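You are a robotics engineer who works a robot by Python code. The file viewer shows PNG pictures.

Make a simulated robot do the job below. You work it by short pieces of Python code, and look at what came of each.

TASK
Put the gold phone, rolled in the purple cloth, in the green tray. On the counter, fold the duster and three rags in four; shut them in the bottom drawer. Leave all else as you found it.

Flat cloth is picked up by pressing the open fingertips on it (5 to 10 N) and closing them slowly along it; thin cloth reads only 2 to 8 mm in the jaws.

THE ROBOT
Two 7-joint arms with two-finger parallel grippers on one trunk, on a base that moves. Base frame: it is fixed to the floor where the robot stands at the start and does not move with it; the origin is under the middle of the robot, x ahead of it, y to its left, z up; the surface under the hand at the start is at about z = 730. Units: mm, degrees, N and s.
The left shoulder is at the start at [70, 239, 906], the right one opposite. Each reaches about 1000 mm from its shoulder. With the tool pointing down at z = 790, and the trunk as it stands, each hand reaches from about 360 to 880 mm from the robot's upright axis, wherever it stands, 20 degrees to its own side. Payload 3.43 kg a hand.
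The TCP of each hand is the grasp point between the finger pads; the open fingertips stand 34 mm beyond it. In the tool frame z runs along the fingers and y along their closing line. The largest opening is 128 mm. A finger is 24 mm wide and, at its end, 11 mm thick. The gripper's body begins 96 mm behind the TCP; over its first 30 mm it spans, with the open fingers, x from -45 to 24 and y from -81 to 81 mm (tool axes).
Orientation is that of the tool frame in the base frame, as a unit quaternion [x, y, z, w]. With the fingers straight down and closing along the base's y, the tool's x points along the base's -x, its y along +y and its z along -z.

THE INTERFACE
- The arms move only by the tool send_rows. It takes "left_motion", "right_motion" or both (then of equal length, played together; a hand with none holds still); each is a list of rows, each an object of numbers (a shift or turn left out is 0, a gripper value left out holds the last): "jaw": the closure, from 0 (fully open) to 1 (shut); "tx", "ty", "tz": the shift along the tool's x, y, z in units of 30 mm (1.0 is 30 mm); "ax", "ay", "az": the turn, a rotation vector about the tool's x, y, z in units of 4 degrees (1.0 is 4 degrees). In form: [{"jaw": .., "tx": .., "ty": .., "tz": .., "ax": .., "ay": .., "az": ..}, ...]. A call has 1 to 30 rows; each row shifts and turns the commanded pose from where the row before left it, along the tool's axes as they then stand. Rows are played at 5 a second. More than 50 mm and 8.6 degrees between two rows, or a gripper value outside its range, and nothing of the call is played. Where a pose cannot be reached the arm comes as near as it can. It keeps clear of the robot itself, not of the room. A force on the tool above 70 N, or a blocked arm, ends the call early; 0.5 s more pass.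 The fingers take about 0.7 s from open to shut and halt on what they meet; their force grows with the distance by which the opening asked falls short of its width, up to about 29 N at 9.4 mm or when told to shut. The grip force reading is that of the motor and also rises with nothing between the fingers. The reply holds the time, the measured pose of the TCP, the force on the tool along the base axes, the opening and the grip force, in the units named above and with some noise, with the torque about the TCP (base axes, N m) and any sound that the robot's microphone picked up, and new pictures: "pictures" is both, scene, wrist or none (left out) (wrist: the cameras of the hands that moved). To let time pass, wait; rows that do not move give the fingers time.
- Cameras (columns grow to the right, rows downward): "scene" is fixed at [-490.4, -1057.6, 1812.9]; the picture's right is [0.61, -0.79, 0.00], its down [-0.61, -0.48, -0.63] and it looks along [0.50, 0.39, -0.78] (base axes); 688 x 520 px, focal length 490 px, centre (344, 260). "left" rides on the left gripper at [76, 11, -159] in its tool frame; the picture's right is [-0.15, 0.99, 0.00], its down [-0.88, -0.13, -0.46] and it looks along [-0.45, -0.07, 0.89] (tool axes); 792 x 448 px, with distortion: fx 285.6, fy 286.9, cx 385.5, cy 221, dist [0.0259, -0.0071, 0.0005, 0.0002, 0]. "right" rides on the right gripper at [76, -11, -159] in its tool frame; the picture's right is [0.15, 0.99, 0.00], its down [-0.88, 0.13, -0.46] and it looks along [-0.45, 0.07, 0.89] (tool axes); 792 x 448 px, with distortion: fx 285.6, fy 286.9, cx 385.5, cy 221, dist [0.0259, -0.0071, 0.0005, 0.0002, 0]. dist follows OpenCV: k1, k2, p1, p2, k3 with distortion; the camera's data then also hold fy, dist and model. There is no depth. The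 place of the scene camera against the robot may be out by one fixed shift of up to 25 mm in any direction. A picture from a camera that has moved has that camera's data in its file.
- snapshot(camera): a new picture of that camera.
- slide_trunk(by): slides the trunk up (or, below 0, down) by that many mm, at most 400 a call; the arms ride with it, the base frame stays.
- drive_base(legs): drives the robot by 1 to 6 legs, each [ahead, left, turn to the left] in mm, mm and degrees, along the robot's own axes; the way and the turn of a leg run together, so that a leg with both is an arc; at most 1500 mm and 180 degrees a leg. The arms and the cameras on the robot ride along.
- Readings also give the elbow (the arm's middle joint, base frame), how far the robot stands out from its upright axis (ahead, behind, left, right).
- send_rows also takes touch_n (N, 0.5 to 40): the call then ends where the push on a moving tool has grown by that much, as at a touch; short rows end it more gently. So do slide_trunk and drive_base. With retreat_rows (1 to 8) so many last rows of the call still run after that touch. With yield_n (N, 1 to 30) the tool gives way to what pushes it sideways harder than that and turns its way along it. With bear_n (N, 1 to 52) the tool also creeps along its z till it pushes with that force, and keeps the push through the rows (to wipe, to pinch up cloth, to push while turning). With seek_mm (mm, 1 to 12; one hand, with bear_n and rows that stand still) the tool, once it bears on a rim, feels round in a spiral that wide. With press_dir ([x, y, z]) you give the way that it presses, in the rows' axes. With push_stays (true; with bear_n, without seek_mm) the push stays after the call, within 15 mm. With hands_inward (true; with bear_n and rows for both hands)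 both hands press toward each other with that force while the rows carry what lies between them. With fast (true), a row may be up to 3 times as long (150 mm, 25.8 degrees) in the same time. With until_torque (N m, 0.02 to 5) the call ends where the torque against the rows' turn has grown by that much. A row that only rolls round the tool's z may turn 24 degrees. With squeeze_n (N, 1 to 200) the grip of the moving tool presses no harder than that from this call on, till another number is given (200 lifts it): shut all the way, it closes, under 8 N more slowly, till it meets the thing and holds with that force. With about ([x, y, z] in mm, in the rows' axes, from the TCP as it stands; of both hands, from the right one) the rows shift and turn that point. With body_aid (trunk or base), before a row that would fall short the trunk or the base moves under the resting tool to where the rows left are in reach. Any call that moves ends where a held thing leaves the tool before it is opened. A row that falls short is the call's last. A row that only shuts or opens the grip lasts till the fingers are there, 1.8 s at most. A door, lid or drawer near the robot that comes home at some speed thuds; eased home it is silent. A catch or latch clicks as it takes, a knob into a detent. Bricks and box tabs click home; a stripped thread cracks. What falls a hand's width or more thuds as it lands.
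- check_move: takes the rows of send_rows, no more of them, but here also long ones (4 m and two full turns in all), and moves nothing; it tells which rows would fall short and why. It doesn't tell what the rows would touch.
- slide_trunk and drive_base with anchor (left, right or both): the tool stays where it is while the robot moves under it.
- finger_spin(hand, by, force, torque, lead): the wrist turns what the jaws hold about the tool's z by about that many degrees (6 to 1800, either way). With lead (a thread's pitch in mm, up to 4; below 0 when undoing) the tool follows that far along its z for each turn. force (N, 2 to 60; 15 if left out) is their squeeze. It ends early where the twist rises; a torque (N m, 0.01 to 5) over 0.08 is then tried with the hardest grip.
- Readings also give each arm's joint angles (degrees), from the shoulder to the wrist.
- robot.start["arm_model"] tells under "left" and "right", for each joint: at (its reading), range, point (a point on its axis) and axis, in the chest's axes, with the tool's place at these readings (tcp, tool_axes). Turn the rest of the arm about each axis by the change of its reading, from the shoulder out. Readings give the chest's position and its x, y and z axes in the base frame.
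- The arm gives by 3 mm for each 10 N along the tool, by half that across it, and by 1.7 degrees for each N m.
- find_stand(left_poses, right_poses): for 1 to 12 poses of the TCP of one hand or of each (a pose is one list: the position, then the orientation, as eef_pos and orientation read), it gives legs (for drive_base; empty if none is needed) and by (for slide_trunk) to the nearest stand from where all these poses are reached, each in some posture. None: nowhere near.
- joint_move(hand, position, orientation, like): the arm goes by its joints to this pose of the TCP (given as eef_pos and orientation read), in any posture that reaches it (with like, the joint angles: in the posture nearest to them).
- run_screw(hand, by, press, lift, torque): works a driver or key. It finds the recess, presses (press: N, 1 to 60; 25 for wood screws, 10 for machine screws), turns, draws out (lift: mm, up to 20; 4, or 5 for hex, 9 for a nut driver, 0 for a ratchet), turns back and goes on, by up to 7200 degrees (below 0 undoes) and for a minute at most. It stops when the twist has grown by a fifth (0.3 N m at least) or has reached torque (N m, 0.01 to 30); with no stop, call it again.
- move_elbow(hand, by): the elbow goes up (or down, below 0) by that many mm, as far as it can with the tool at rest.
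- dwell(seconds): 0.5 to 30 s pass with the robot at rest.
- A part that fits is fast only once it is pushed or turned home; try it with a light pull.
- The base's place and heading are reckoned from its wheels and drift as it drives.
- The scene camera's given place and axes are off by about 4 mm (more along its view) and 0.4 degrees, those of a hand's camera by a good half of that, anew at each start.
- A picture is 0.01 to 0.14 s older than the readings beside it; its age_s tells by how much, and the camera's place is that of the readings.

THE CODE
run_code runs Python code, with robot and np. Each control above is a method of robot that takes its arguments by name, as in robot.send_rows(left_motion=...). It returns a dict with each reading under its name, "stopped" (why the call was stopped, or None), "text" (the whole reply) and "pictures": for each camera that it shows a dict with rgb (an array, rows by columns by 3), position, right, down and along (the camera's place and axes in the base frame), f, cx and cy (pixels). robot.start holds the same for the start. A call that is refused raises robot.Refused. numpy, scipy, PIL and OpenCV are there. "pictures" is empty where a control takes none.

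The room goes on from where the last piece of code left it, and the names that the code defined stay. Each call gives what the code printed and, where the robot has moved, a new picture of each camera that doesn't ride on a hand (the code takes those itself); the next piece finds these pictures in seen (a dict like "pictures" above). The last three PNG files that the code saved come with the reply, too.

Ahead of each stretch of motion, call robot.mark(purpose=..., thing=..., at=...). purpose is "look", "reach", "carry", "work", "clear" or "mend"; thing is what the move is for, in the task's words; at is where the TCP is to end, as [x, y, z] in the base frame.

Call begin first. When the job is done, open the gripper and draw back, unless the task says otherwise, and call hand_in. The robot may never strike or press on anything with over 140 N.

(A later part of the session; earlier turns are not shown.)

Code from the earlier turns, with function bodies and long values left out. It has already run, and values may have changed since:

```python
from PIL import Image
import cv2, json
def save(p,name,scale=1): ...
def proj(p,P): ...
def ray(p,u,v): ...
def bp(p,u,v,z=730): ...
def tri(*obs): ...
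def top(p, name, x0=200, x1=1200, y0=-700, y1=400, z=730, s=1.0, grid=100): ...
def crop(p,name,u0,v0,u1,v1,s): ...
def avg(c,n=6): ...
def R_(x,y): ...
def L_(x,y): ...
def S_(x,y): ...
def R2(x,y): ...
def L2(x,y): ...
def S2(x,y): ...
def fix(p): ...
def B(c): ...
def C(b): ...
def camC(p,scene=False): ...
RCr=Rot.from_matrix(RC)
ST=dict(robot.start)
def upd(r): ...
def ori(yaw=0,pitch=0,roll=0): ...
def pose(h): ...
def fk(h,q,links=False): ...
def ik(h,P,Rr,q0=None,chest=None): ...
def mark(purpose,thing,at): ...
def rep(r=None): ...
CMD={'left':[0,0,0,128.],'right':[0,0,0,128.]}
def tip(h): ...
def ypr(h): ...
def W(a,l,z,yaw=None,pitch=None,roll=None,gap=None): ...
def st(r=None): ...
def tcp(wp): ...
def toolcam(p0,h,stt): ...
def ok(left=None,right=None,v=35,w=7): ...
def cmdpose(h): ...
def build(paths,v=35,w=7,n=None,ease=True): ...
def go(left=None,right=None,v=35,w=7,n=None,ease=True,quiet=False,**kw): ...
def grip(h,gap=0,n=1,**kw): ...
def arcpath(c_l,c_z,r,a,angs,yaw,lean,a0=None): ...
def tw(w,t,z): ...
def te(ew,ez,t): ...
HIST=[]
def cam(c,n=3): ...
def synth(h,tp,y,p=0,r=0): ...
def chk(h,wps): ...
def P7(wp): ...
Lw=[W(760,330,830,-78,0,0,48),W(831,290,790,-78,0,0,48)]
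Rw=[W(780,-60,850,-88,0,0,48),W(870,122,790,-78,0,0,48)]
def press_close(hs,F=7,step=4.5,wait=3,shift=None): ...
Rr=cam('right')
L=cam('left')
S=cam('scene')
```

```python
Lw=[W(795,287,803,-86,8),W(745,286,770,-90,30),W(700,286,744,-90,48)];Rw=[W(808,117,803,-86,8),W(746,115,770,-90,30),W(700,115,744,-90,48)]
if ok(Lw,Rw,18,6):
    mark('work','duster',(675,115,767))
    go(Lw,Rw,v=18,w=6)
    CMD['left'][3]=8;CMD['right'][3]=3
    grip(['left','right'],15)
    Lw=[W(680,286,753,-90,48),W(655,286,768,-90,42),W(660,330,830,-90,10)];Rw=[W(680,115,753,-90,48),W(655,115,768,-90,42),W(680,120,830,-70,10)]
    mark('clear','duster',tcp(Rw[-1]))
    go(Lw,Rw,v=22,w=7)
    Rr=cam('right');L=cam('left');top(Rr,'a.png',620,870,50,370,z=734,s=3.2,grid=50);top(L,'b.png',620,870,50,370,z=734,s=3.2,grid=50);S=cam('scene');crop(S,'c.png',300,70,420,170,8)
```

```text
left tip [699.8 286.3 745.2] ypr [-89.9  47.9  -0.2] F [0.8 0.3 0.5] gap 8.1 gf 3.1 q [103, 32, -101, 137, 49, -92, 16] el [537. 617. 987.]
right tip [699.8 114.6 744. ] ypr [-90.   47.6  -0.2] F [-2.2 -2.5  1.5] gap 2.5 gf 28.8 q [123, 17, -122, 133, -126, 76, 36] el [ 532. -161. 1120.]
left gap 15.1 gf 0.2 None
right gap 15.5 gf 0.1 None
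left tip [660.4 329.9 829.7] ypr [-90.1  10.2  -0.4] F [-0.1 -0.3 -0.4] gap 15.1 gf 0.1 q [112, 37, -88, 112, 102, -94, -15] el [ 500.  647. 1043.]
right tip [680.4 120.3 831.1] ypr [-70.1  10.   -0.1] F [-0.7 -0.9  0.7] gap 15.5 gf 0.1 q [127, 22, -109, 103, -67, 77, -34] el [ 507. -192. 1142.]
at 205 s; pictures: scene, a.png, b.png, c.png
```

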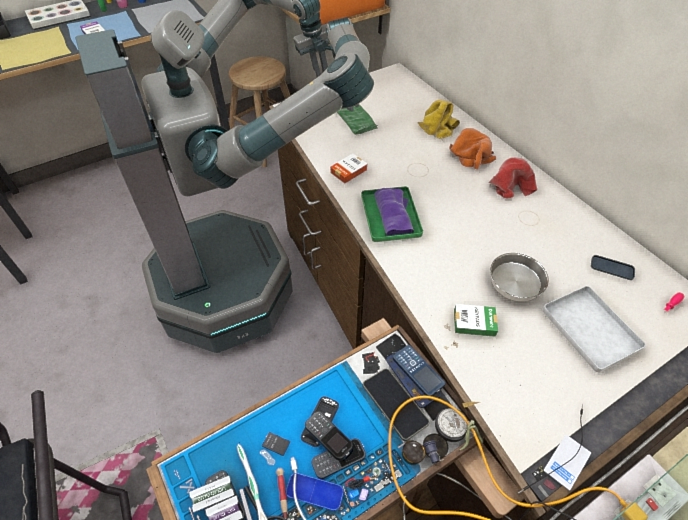

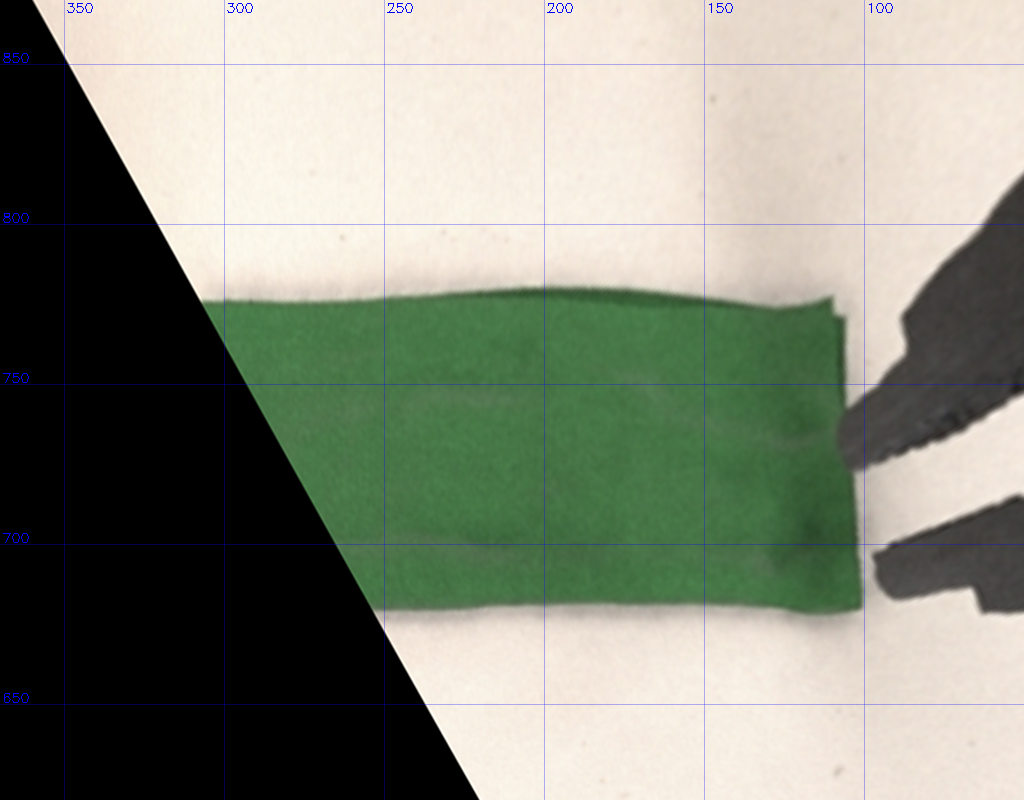

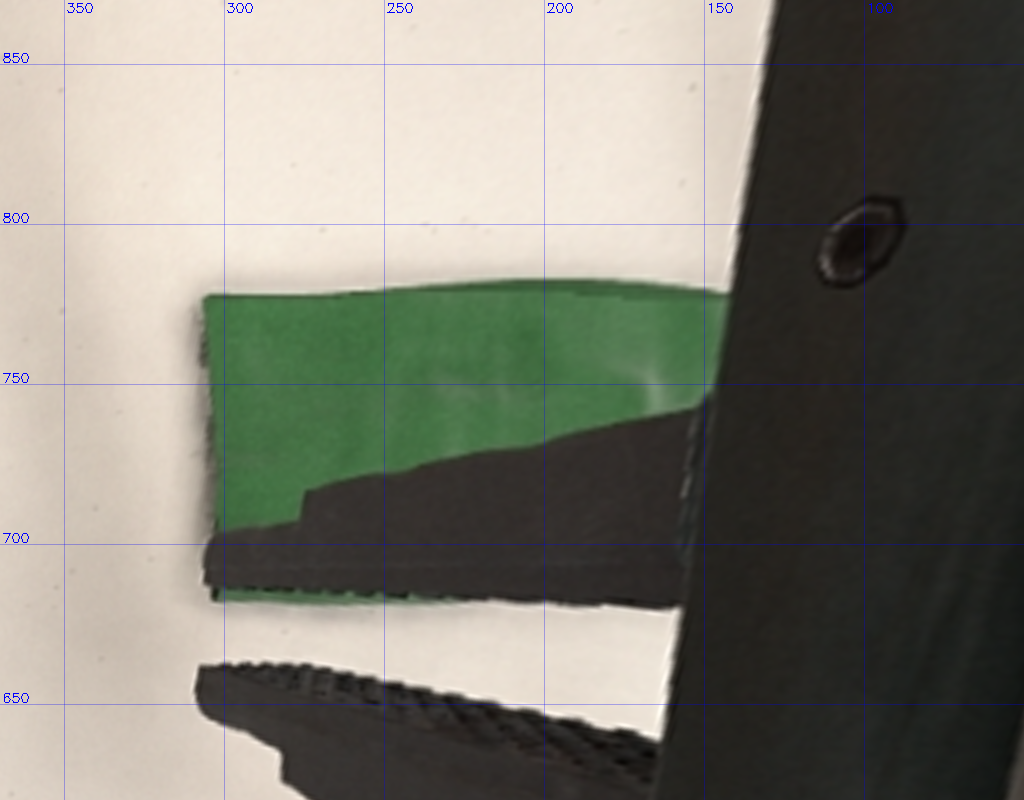

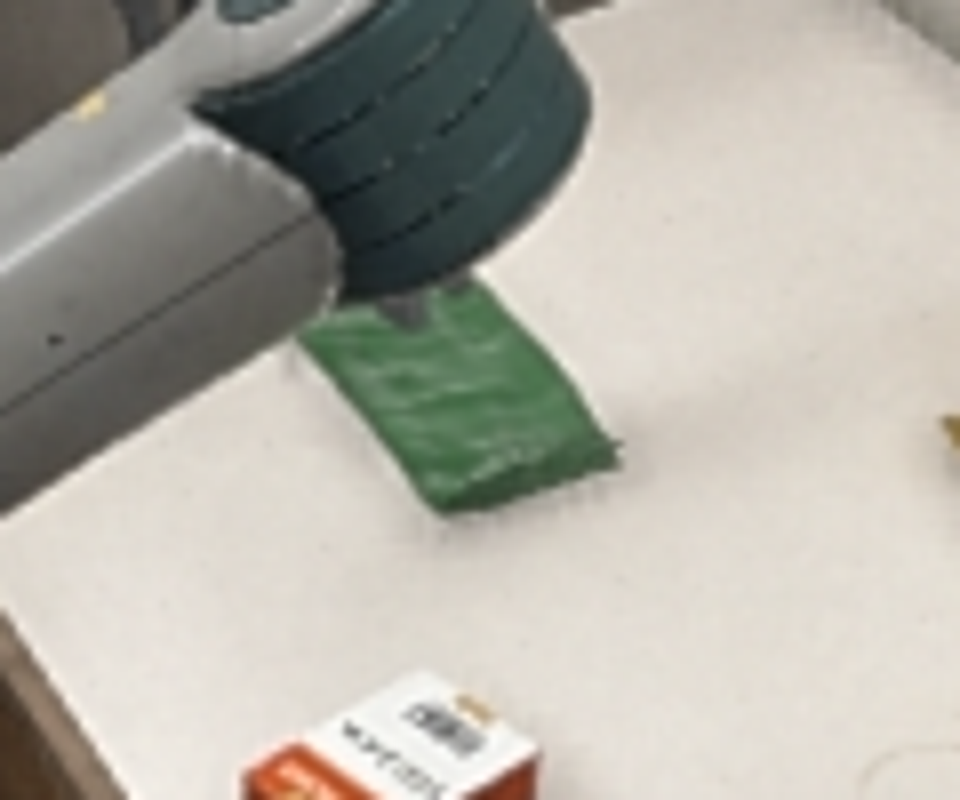

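```python
Lw=[W(690,290,830,-50,3,0,46),W(728,210,785,-3,0),W(730,203.5,737,0,0)]
Rw=[W(740,-10,870,-60,10,0,60),W(790,-60,880,-50,10),W(800,-70,880,-50,10)]
if ok(Lw,Rw):
    mark('reach','duster',tcp(Lw[-1]))
    go(Lw,Rw,v=30,w=8,quiet=True)
    press_close('left',F=8)
    if ST['left_finger_gap']>1:
        mark('work','duster',(700,190,860))
        go([W(728,203,780,0),W(690,180,828,-25)],v=22)
    Rr=cam('right');L=cam('left');save(Rr,'a.png',1.5);save(L,'b.png',1.5);S=cam('scene');crop(S,'c.png',300,60,420,160,8)
```

```text
took 9.0
left tip [730.5 204.2 732.1] ypr [-0.1 -0.1  0.2] F [-0.5 -1.6  7.7] gap 7.2 gf 4.9 q [108, 16, -102, 87, 107, -85, 68] el [ 570.  503. 1026.]
right tip [799.6 -69.7 881. ] ypr [-49.8   9.9   0.3] F [-0.6 -0.5  0.5] gap 59.4 gf 0.1 q [124, 34, -109, 81, -70, 88, -86] el [ 488. -280. 1103.]
left tip [689.9 179.4 828.2] ypr [-24.7  -0.    0.6] F [ 0.2 -0.4 -0.5] gap 3.1 gf 29.3 q [113, 14, -94, 88, 112, -94, 48] el [ 557.  489. 1071.]
right tip [799.9 -69.7 880.9] ypr [-49.8   9.9   0.2] F [-0.6  0.   0.7] gap 59.4 gf 0.0 q [124, 34, -109, 81, -70, 88, -86] el [ 488. -280. 1103.]
at 222 s; pictures: scene, a.png, b.png, c.png
```

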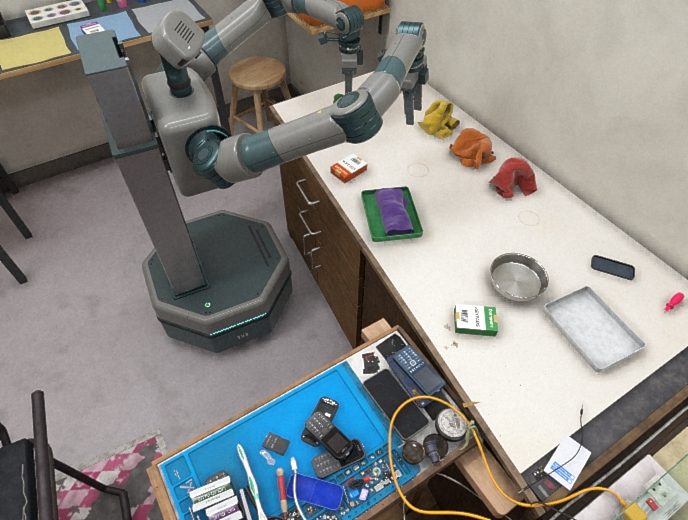

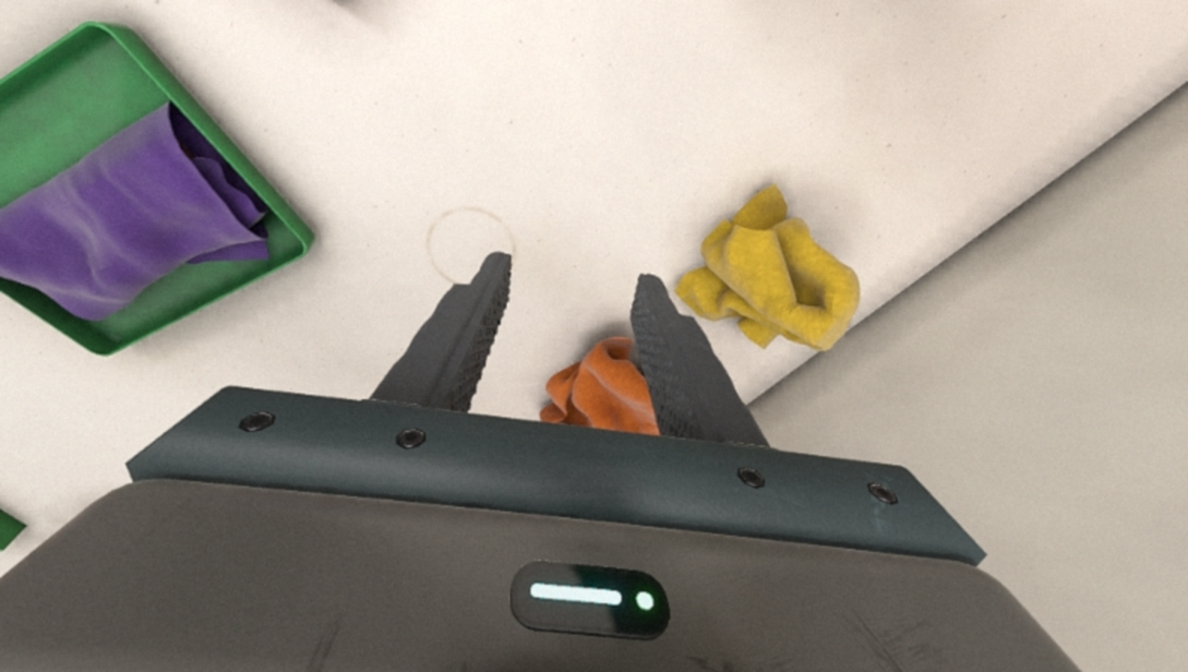

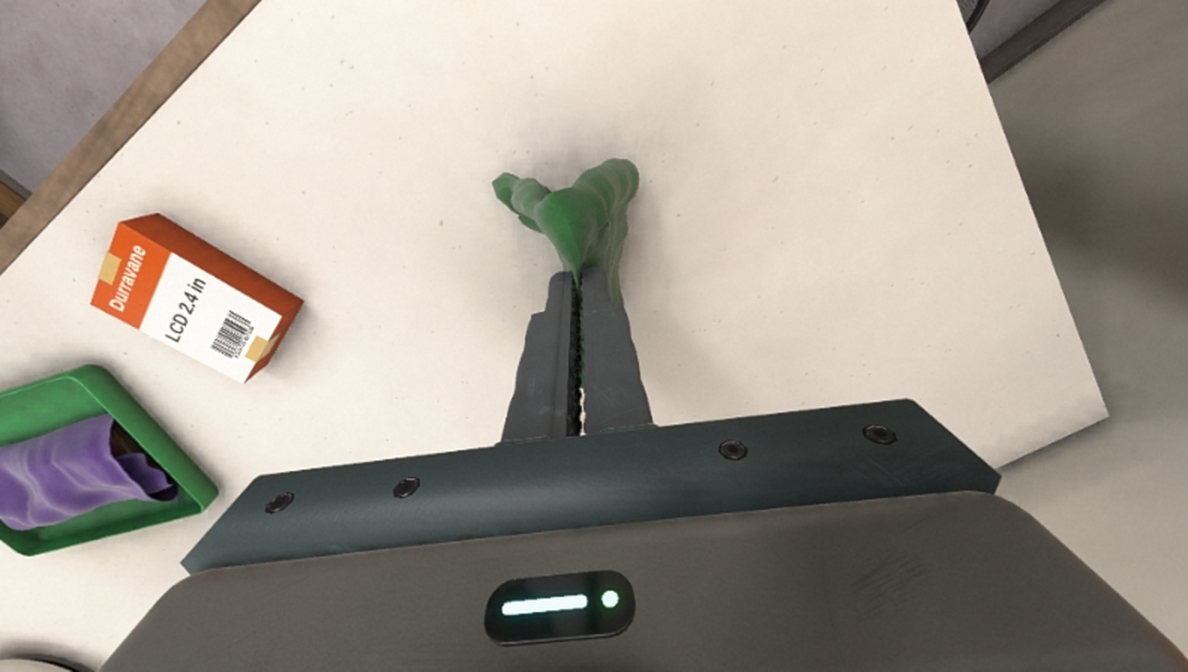

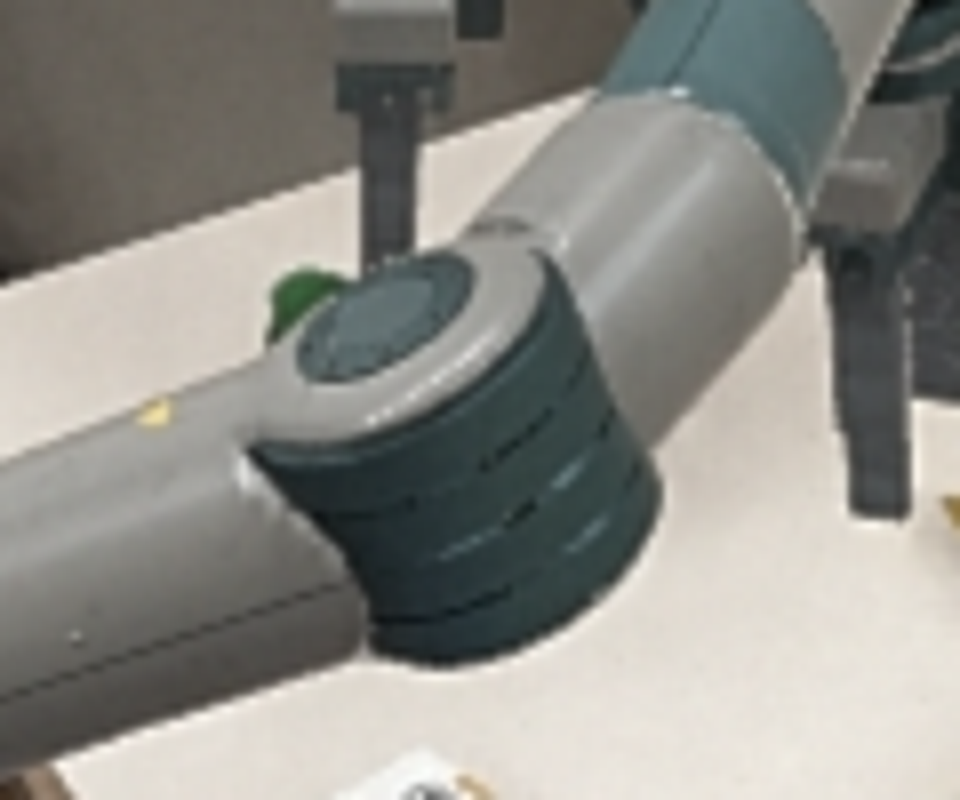

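```python
for lean in(42,38,34,30):
    Lw=[W(640,110,835,-65,12),W(585,62,820,-90,lean-8),W(548,56,795,-90,lean),W(505,53,765,-90,lean),W(468,52,744,-90,lean)]
    if ok(Lw,None,20,7): break
print(lean)
mark('carry','duster',(448,52,770))
go(Lw,None,v=20,w=7)
L=cam('left');save(L,'b.png',1.5);S=cam('scene');crop(S,'c.png',270,100,390,200,8)
```

```text
42
left tip [467.   52.8 743.6] ypr [-90.3  41.7   0.2] F [ 0.6 -0.1  0.6] gap 3.1 gf 29.0 q [122, -19, -95, 132, 82, -95, 60] el [ 507.  246. 1112.]
right tip [799.9 -69.8 880.7] ypr [-49.8   9.9   0.2] F [-0.5 -0.6  0.7] gap 59.4 gf 0.0 q [124, 34, -109, 81, -70, 88, -86] el [ 489. -280. 1104.]
at 227 s; pictures: scene, b.png, c.png
```

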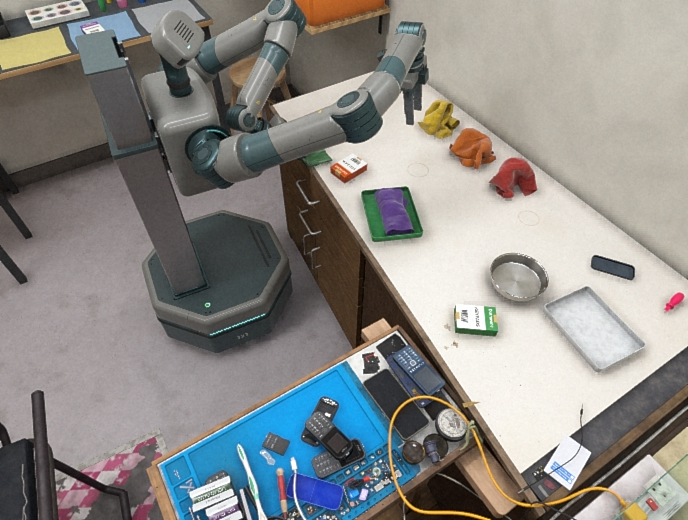

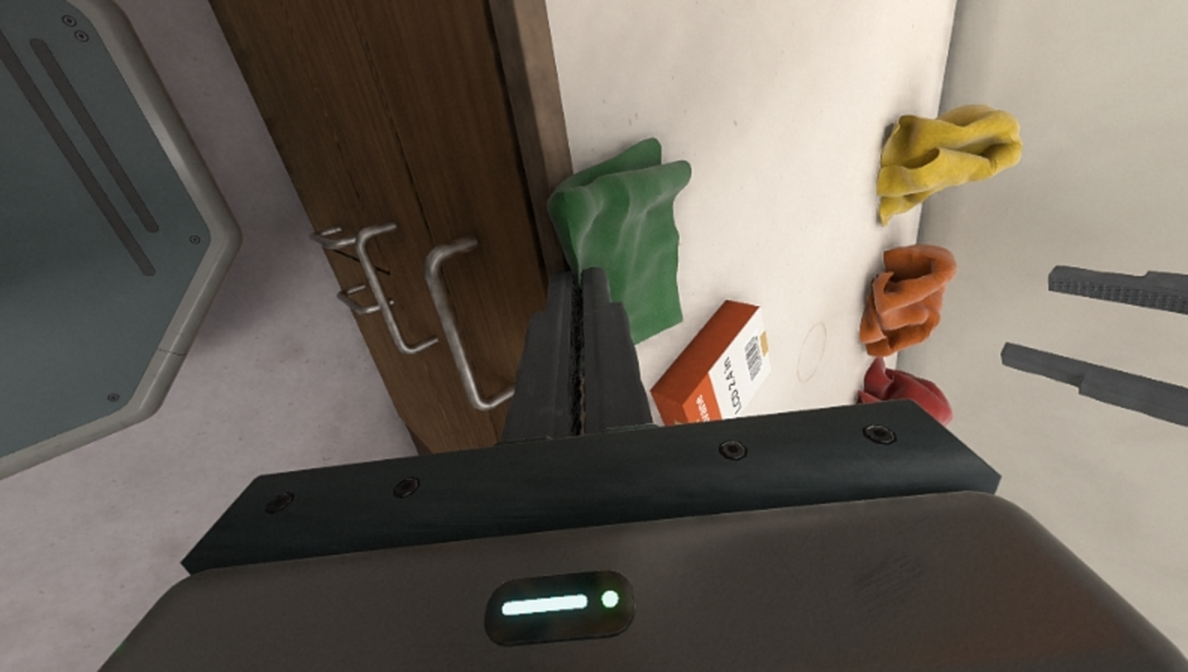

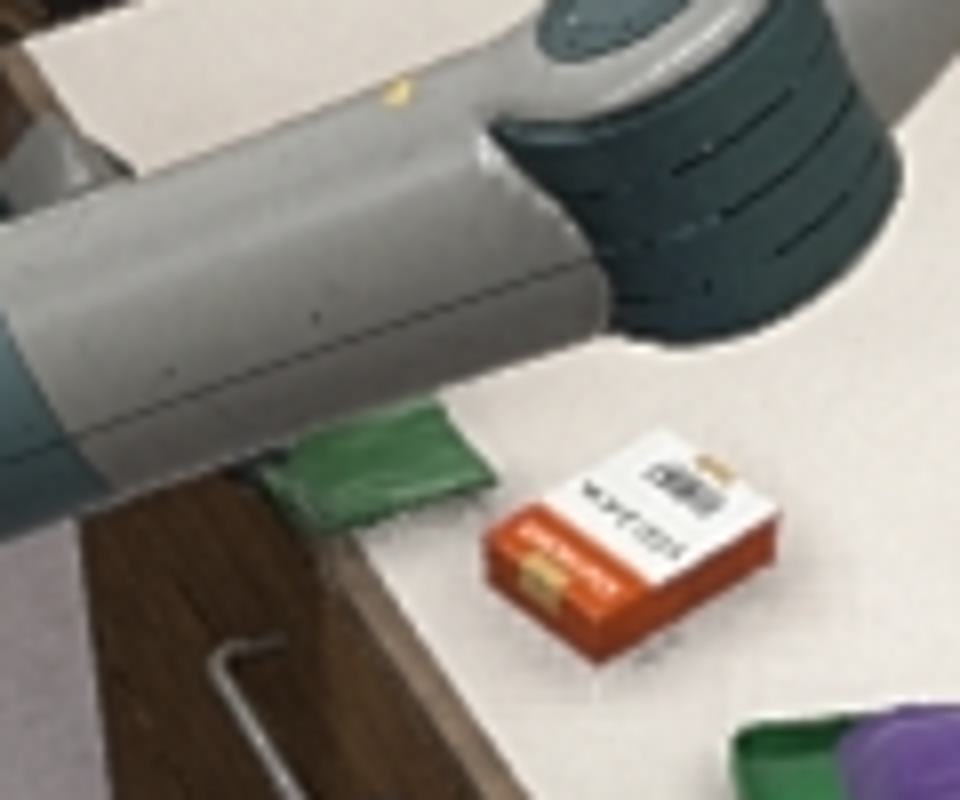

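```python
go([W(471,52,742)],n=1,quiet=True)
CMD['left'][3]=3;grip('left',16)
Lw=[W(452,52,757,-90,36),W(440,54,778,-90,22),W(480,70,830,-90,5),W(520,70,850,-90,0)]
if ok(Lw,None,20,7):
    mark('clear','duster',tcp(Lw[-1]))
    go(Lw,None,v=20,w=7)
    L=cam('left');save(L,'a.png',2);top(L,'b.png',420,660,-120,160,z=736,s=3.5,grid=50);S=cam('scene');crop(S,'c.png',270,100,390,200,8)
```

```text
left gap 16.1 gf 0.3 None
left tip [519.7  69.6 849.8] ypr [-90.1  -0.2   0.1] F [-0.6 -0.1  0. ] gap 16.1 gf 0.1 q [111, 2, -78, 103, 113, -98, 14] el [ 567.  400. 1065.]
right tip [799.9 -69.8 880.7] ypr [-49.8   9.9   0.2] F [-0.5 -0.6  0.9] gap 59.4 gf 0.1 q [124, 34, -109, 81, -70, 88, -86] el [ 488. -280. 1104.]
at 231 s; pictures: scene, a.png, b.png, c.png
```

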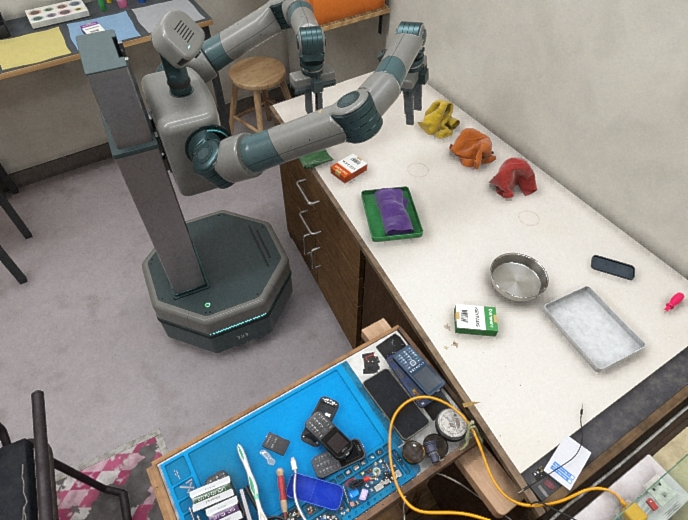

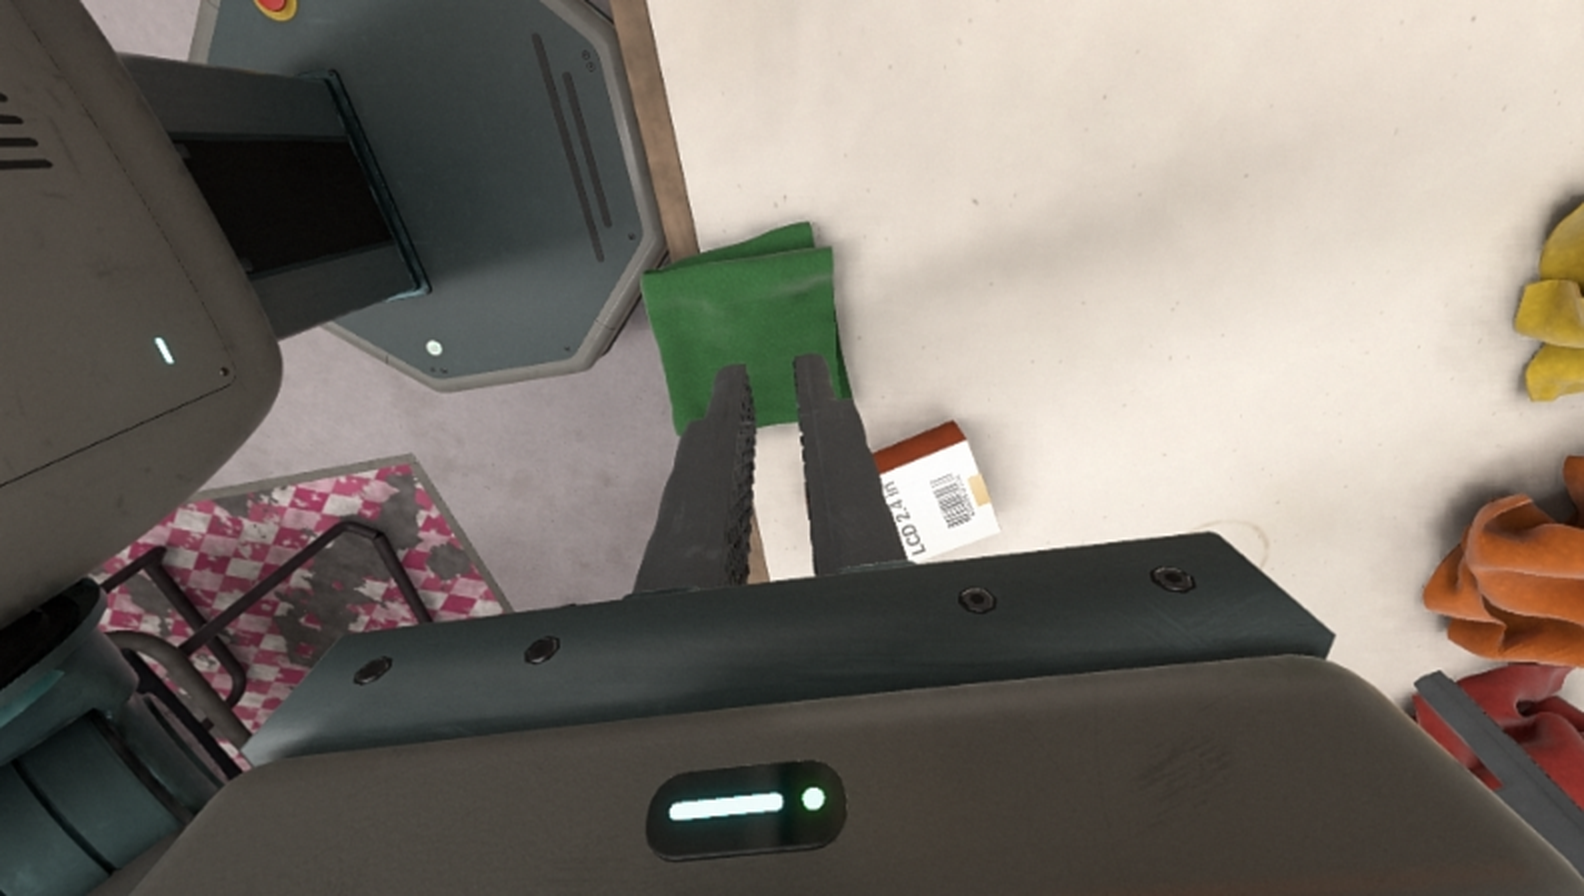

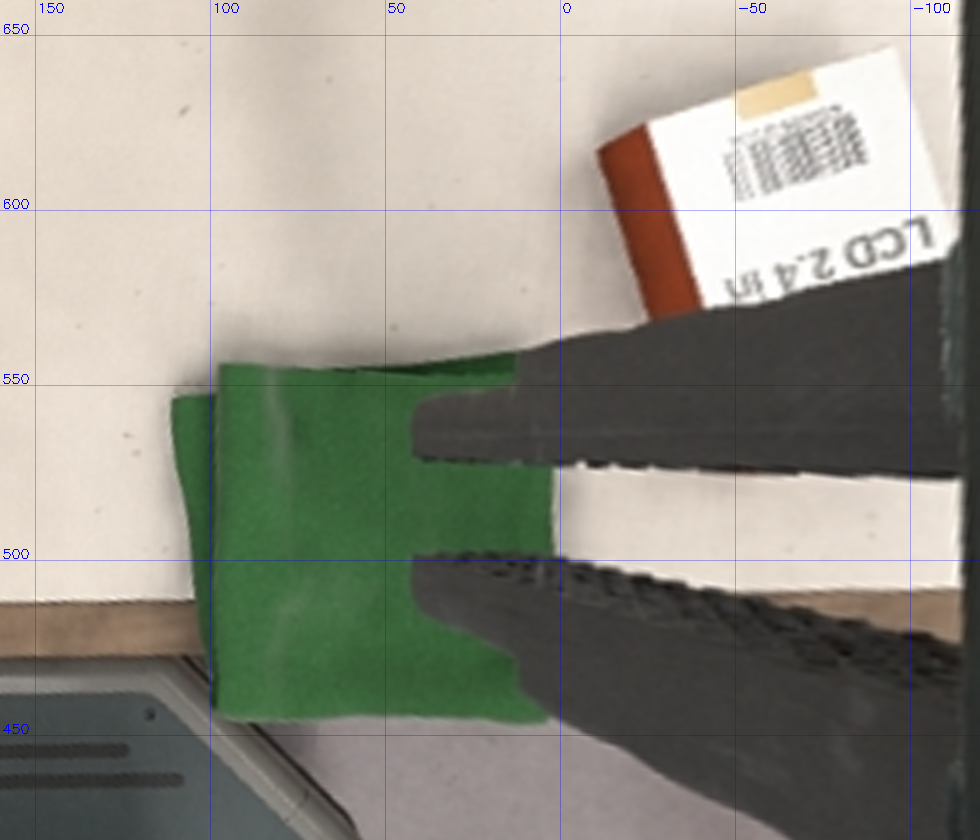

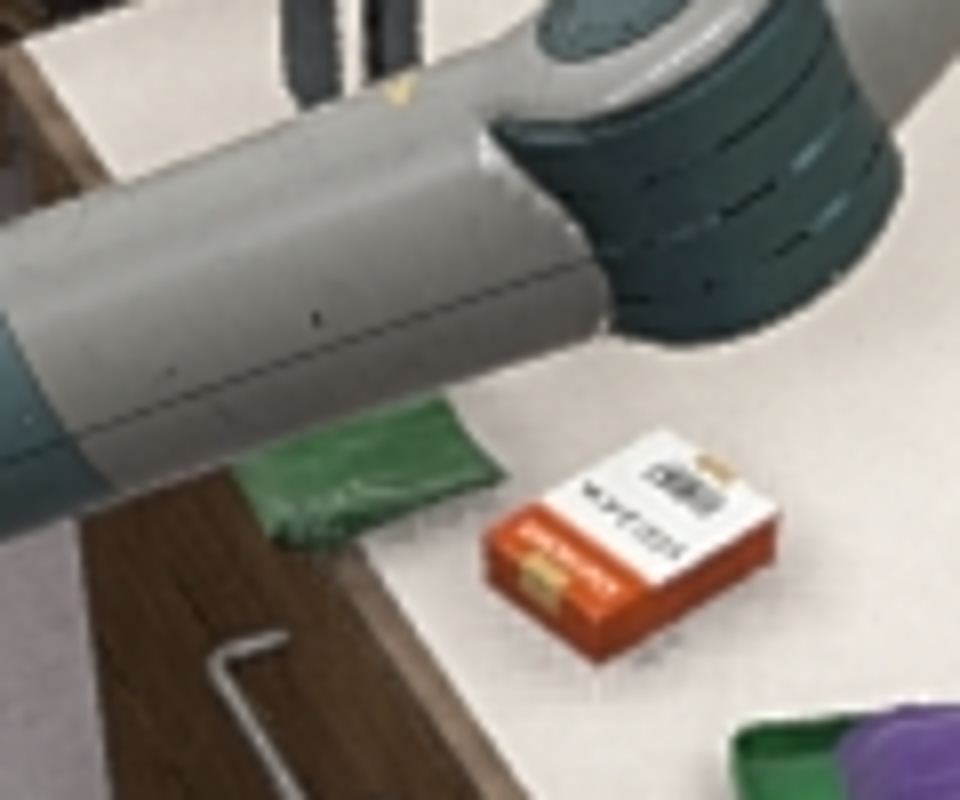

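```python
def view(p,X,half,name=None,px=700,up=None):
    """undistorted look at point X, half = half-width in mm"""
    X=np.array(X,float);f=X-p['position'];D=np.linalg.norm(f);f/=D
    upv=np.array([0,0,1.]) if up is None else np.array(up,float)
    if abs(f[2])>.9 and up is None: upv=np.array([1.,0,0])
    r=np.cross(f,upv);r/=np.linalg.norm(r);d=np.cross(f,r)
    g=(np.arange(px)+.5-px/2)/(px/2)*half
    P=X+g[None,:,None]*r+g[:,None,None]*d
    uv=proj(p,P).astype(np.float32)
    im=cv2.remap(p['rgb'],uv[...,0],uv[...,1],cv2.INTER_CUBIC)
    q=dict(position=p['position'],right=r,down=d,along=f,f=D*(px/2)/half,cx=px/2-.5,cy=px/2-.5,rgb=im)
    if name: Image.fromarray(im).save(name)
    return q
def sheet(qs,name,cols=2):
    ims=[np.ascontiguousarray(q['rgb']).copy() for q in qs]
    for im in ims:
        for k in range(100,im.shape[0],100):
            cv2.line(im,(k,0),(k,8),(0,0,255),1);cv2.line(im,(0,k),(8,k),(0,0,255),1)
    while len(ims)%cols: ims.append(np.zeros_like(ims[0]))
    Image.fromarray(np.vstack([np.hstack(ims[i:i+cols]) for i in range(0,len(ims),cols)])).save(name)
for i,p in enumerate(HIST): print(i,p['name'],p['position'],proj(p,[985,25,770]))
Rr=cam('right',6)
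YC=[985,25,770]
V=[view(Rr,YC,110),view(HIST[-5],YC,110),view(S,YC,110),view(L,YC,110)]
sheet(V,'a.png')
```

```text
0 right [ 644.8 -205.9 1013.8] [-10000. -10000.]
1 scene [   26.5 -1187.9  1800.1] [438.7 113.4]
2 right [847.1 192.4 981. ] [458.1 308.6]
3 left [826.6 368.4 983.5] [496.  400.8]
4 right [ 822.4  192.  1013.8] [484.2 286.6]
5 left [ 817.2  365.5 1014.8] [518.2 369.1]
6 scene [   26.5 -1187.9  1800.1] [438.7 113.4]
7 right [ 615.1  187.  1015.7] [531.8 308.6]
8 left [ 639.2  407.2 1022.2] [622.3 325.4]
9 scene [   26.5 -1187.9  1800.1] [438.7 113.4]
10 right [ 714.1  -19.2 1061.9] [526.4 194. ]
11 left [ 625.6  219.7 1022.1] [407.9 398.4]
12 scene [   26.5 -1187.9  1800.1] [438.7 113.4]
13 left [348.5 128.3 897. ] [627.9 101.5]
14 scene [   26.5 -1187.9  1800.1] [438.7 113.4]
15 left [ 533.3  145.5 1043.6] [891.2 136.8]
16 scene [   26.5 -1187.9  1800.1] [438.7 113.4]
at 231 s; pictures: a.png
```

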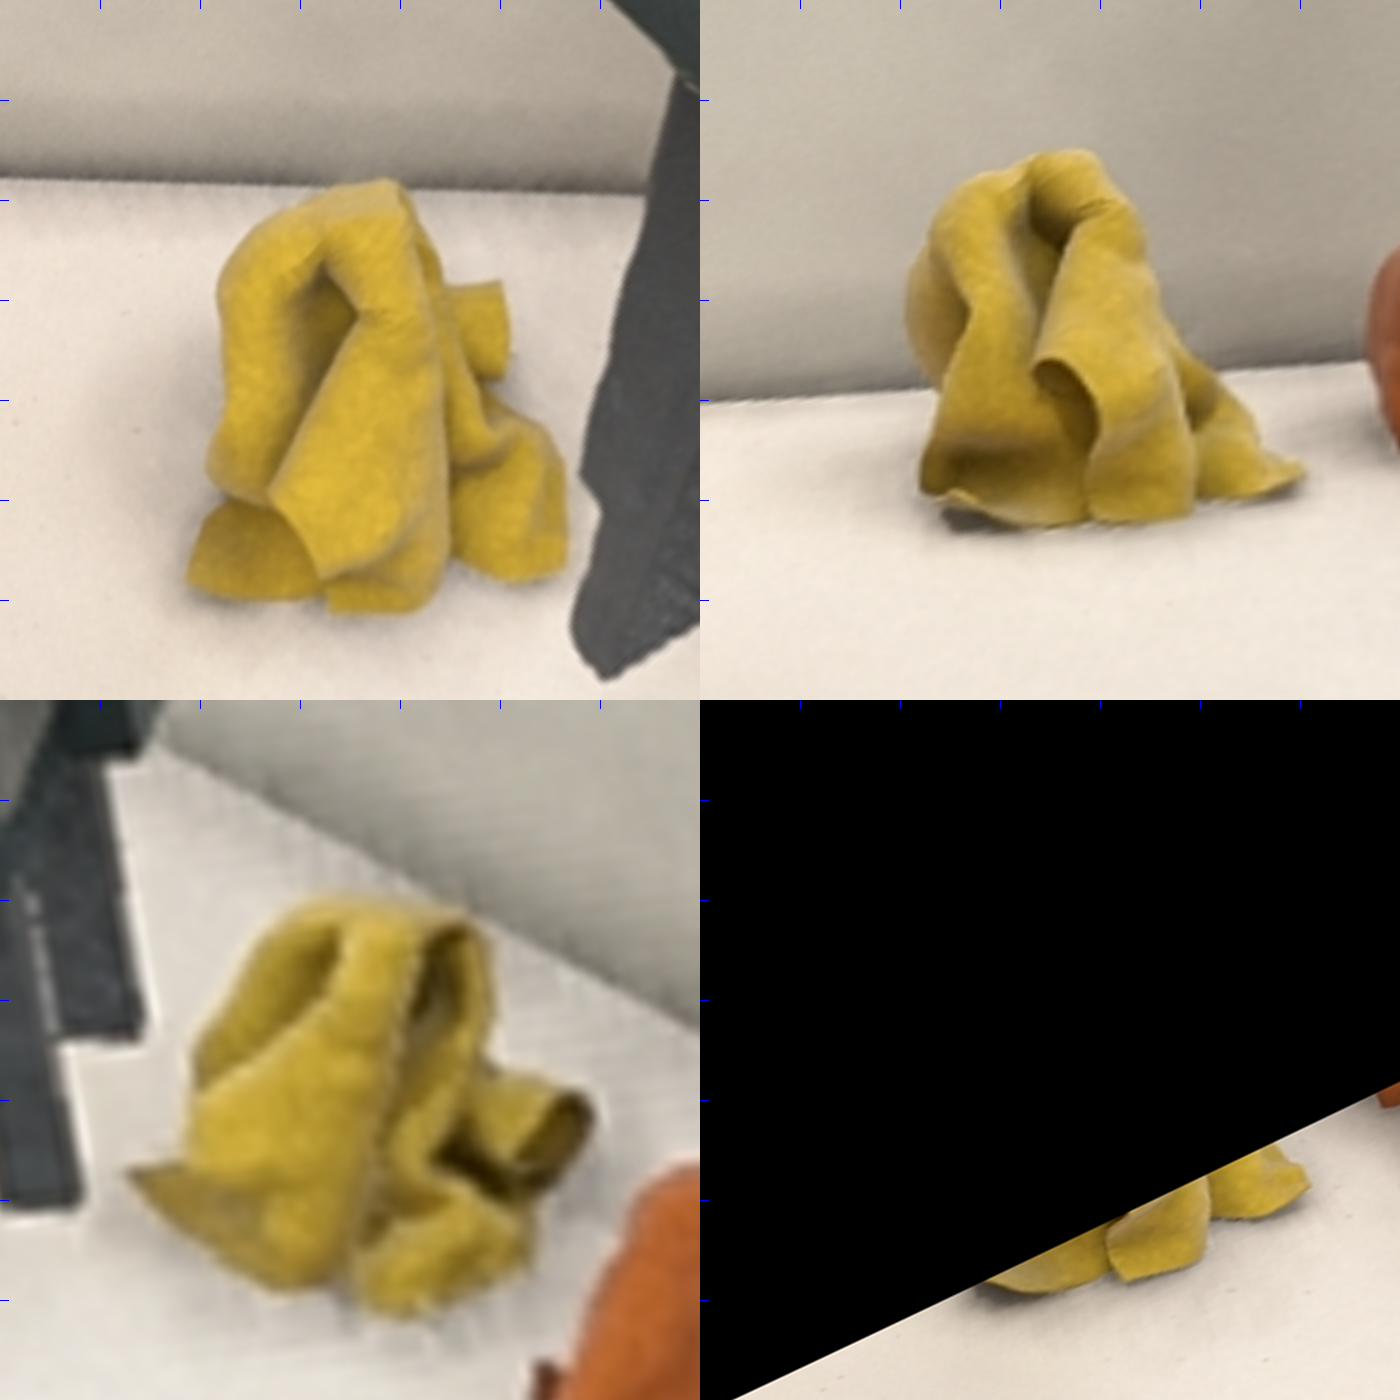

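```python
print('C1',tri((V[0],188,580),(V[1],245,497),(V[2],128,470)))
print('C2',tri((V[0],330,611),(V[1],390,518),(V[3],428,581)))
print('C3',tri((V[0],566,570),(V[1],606,470),(V[3],610,486)))
print('arch',tri((V[0],270,492),(V[1],335,370)))
print('apex',tri((V[0],390,182),(V[1],385,152),(V[2],460,215)))
top(Rr,'a.png',880,1100,-90,130,z=735,s=4,grid=50)
```

```text
C1 (array([920.2,  62.3, 735.7]), [14.526481775123113, 21.491486725857506, 16.858586209630342])
C2 (array([912.9,  21.6, 733.8]), [8.663576196063987, 12.644050882918544, 5.297958685099188])
C3 (array([935.3, -46.2, 739.5]), [9.127707367990624, 5.938453200575891, 4.863847574113612])
arch (array([922.4,  38.2, 776.3]), [4.148974214908113, 4.074766071240592])
apex (array([1010.5,   10.3,  822.8]), [24.85793725785111, 20.39950606716897, 22.254551215329627])
at 231 s; pictures: a.png
```

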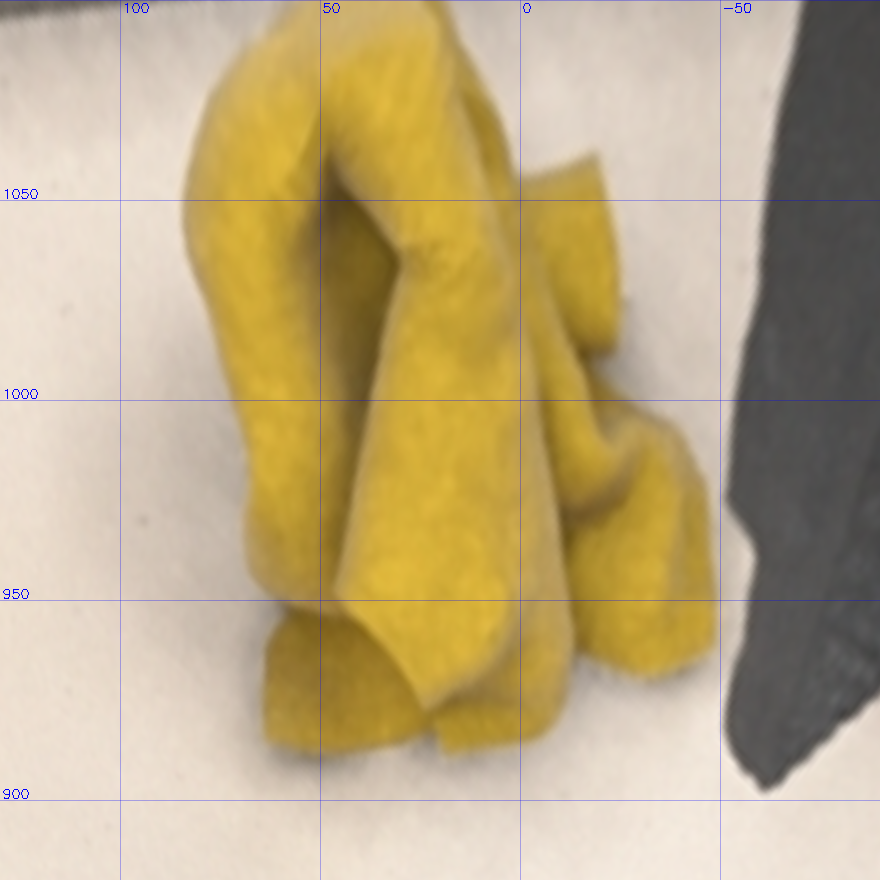

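```python
Lw=[W(680,70,870,-50,10,0,58),W(850,25,830,-8,28),W(888,18,815,0,30)]
Rw=[W(700,-180,880,-20,15),W(600,-240,860,10,25),W(590,-245,860,15,25)]
if ok(Lw,Rw):
    mark('reach','yellow cloth',(909,18,779))
    go(Lw,Rw,v=38,w=8)
    L=cam('left');S=cam('scene');save(L,'a.png',2)
    V2=[view(L,[950,20,760],90),view(S,[950,20,760],90)];sheet(V2,'b.png')
    print(proj(V2[0],[[913,21.6,734],[922,38,776],[926,47,750],[926,-11,750]]))
```

```text
left tip [888.7  18.2 815.7] ypr [ 0.1 30.2  0.1] F [0.8 0.  0.4] gap 58.1 gf 0.1 q [107, -11, -96, 53, 82, -79, 64] el [ 566.  303. 1025.]
right tip [ 589.5 -244.5  860.7] ypr [15.  25.1 -0. ] F [-1.  -0.9  1.3] gap 59.4 gf 0.0 q [135, 78, -102, 128, -83, 93, -145] el [ 264. -480.  985.]
[[348.8 526.4]
 [275.5 374.8]
 [243.4 445.6]
 [478.6 439.2]]
at 235 s; pictures: scene, a.png, b.png
```

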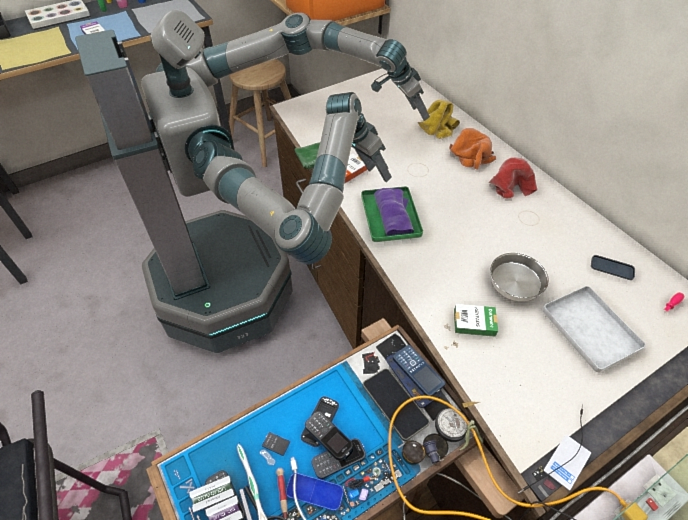

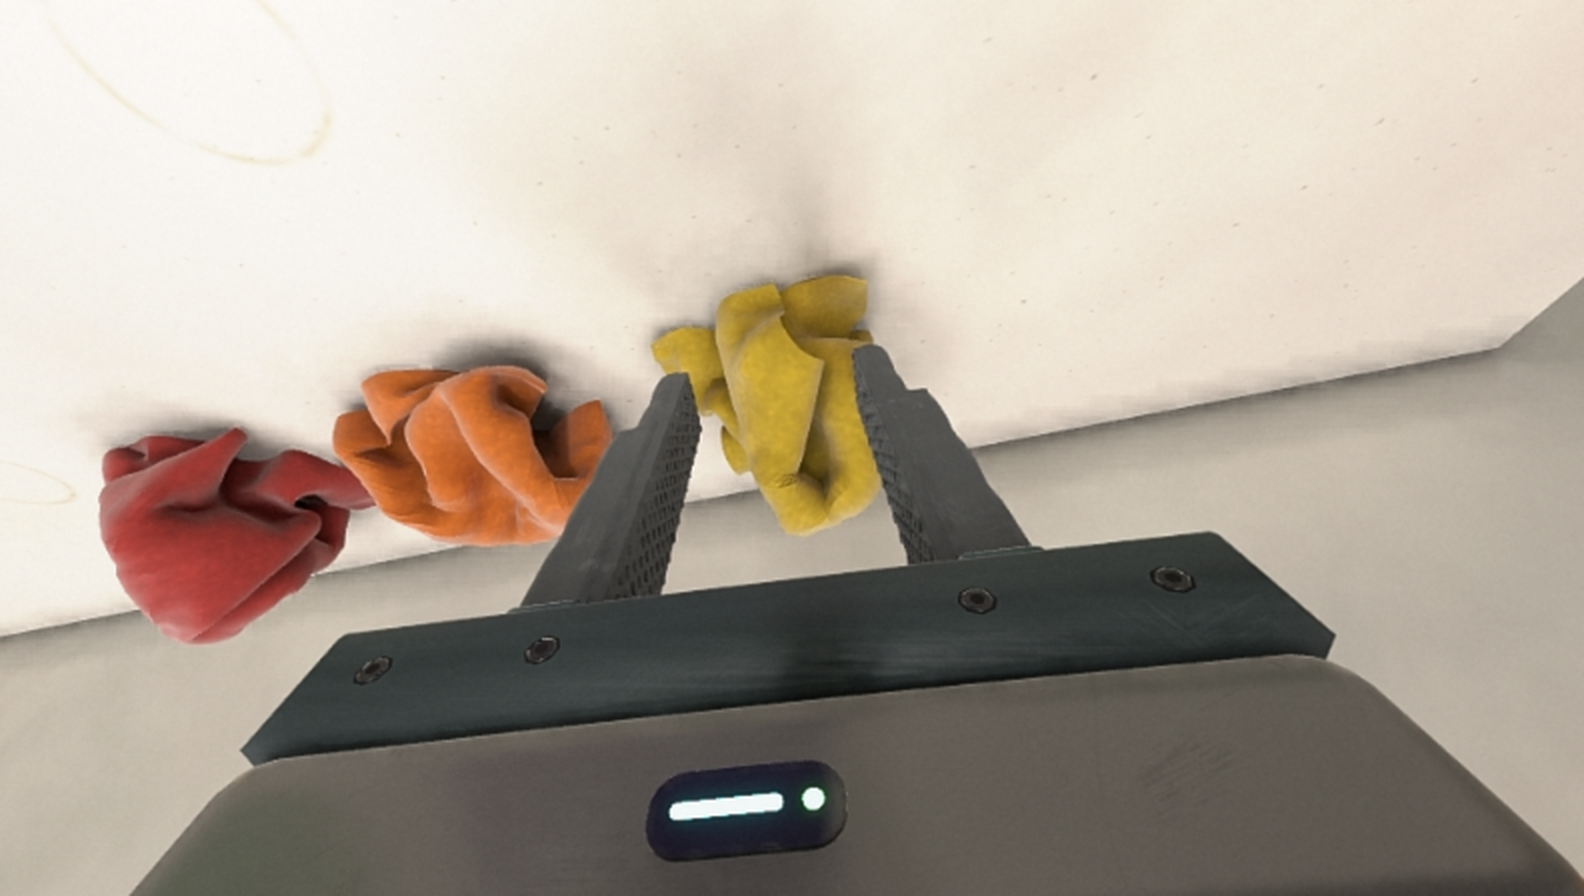

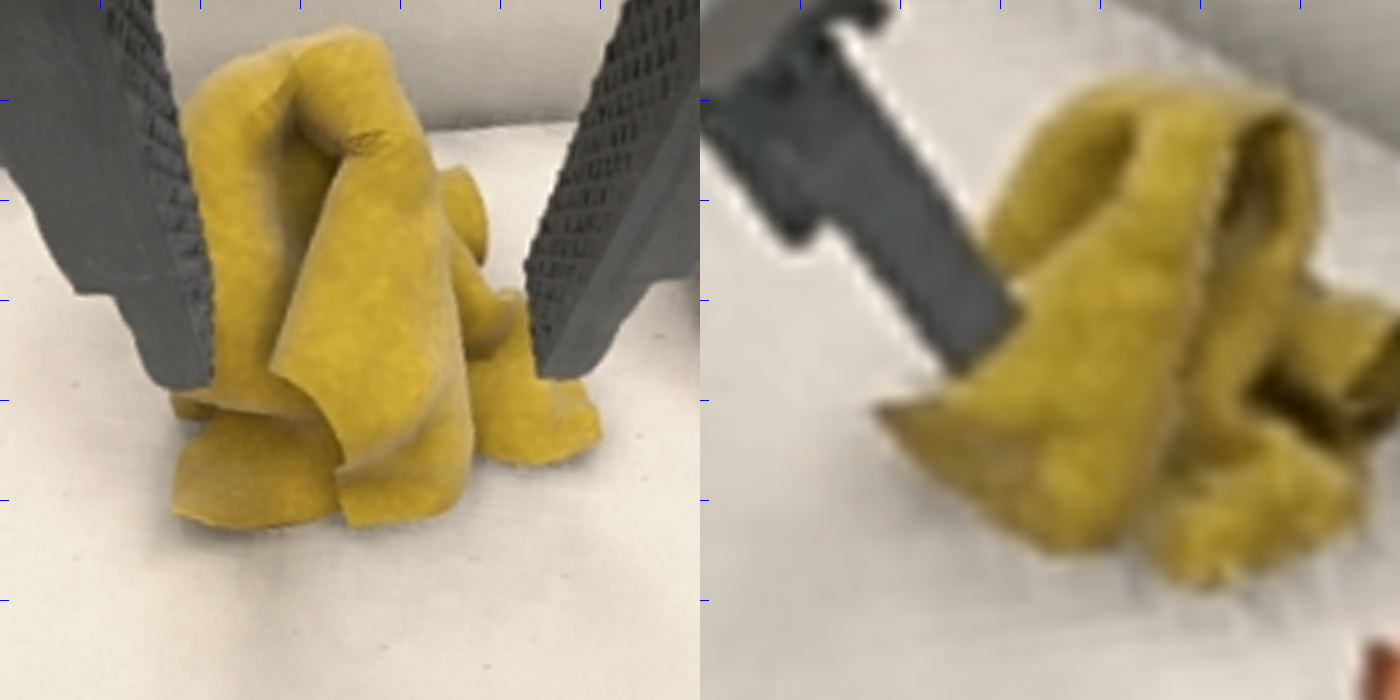

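```python
go([W(926,17,750,0,30)],v=22,quiet=True)
grip('left',12,n=4);grip('left',0)
Lw=[W(920,20,820,0,28),W(870,50,950,0,22),W(800,100,1075,0,15)]
if ST['left_finger_gap']>1 and ok(Lw,None,30):
    mark('work','yellow cloth',tcp(Lw[-1]))
    go(Lw,v=30)
    L=cam('left');S=cam('scene');Rr=cam('right');save(L,'a.png',1.5);save(Rr,'c.png',1.5)
    V2=[view(Rr,[800,100,900],230),view(S,[800,100,900],230)];sheet(V2,'b.png')
```

```text
left gap 12.0 gf 0.2 None
left gap 2.9 gf 2.8 None
left hand would fall short: row 13 (row 13: the arm would meet the robot's body; short by 5.0 mm and 0.0 degrees; the last pose is in reach with the trunk moved by 150.0 mm; with body_aid the robot looks for a place from which the rows are in reach)
at 245 s; pictures: scene
```

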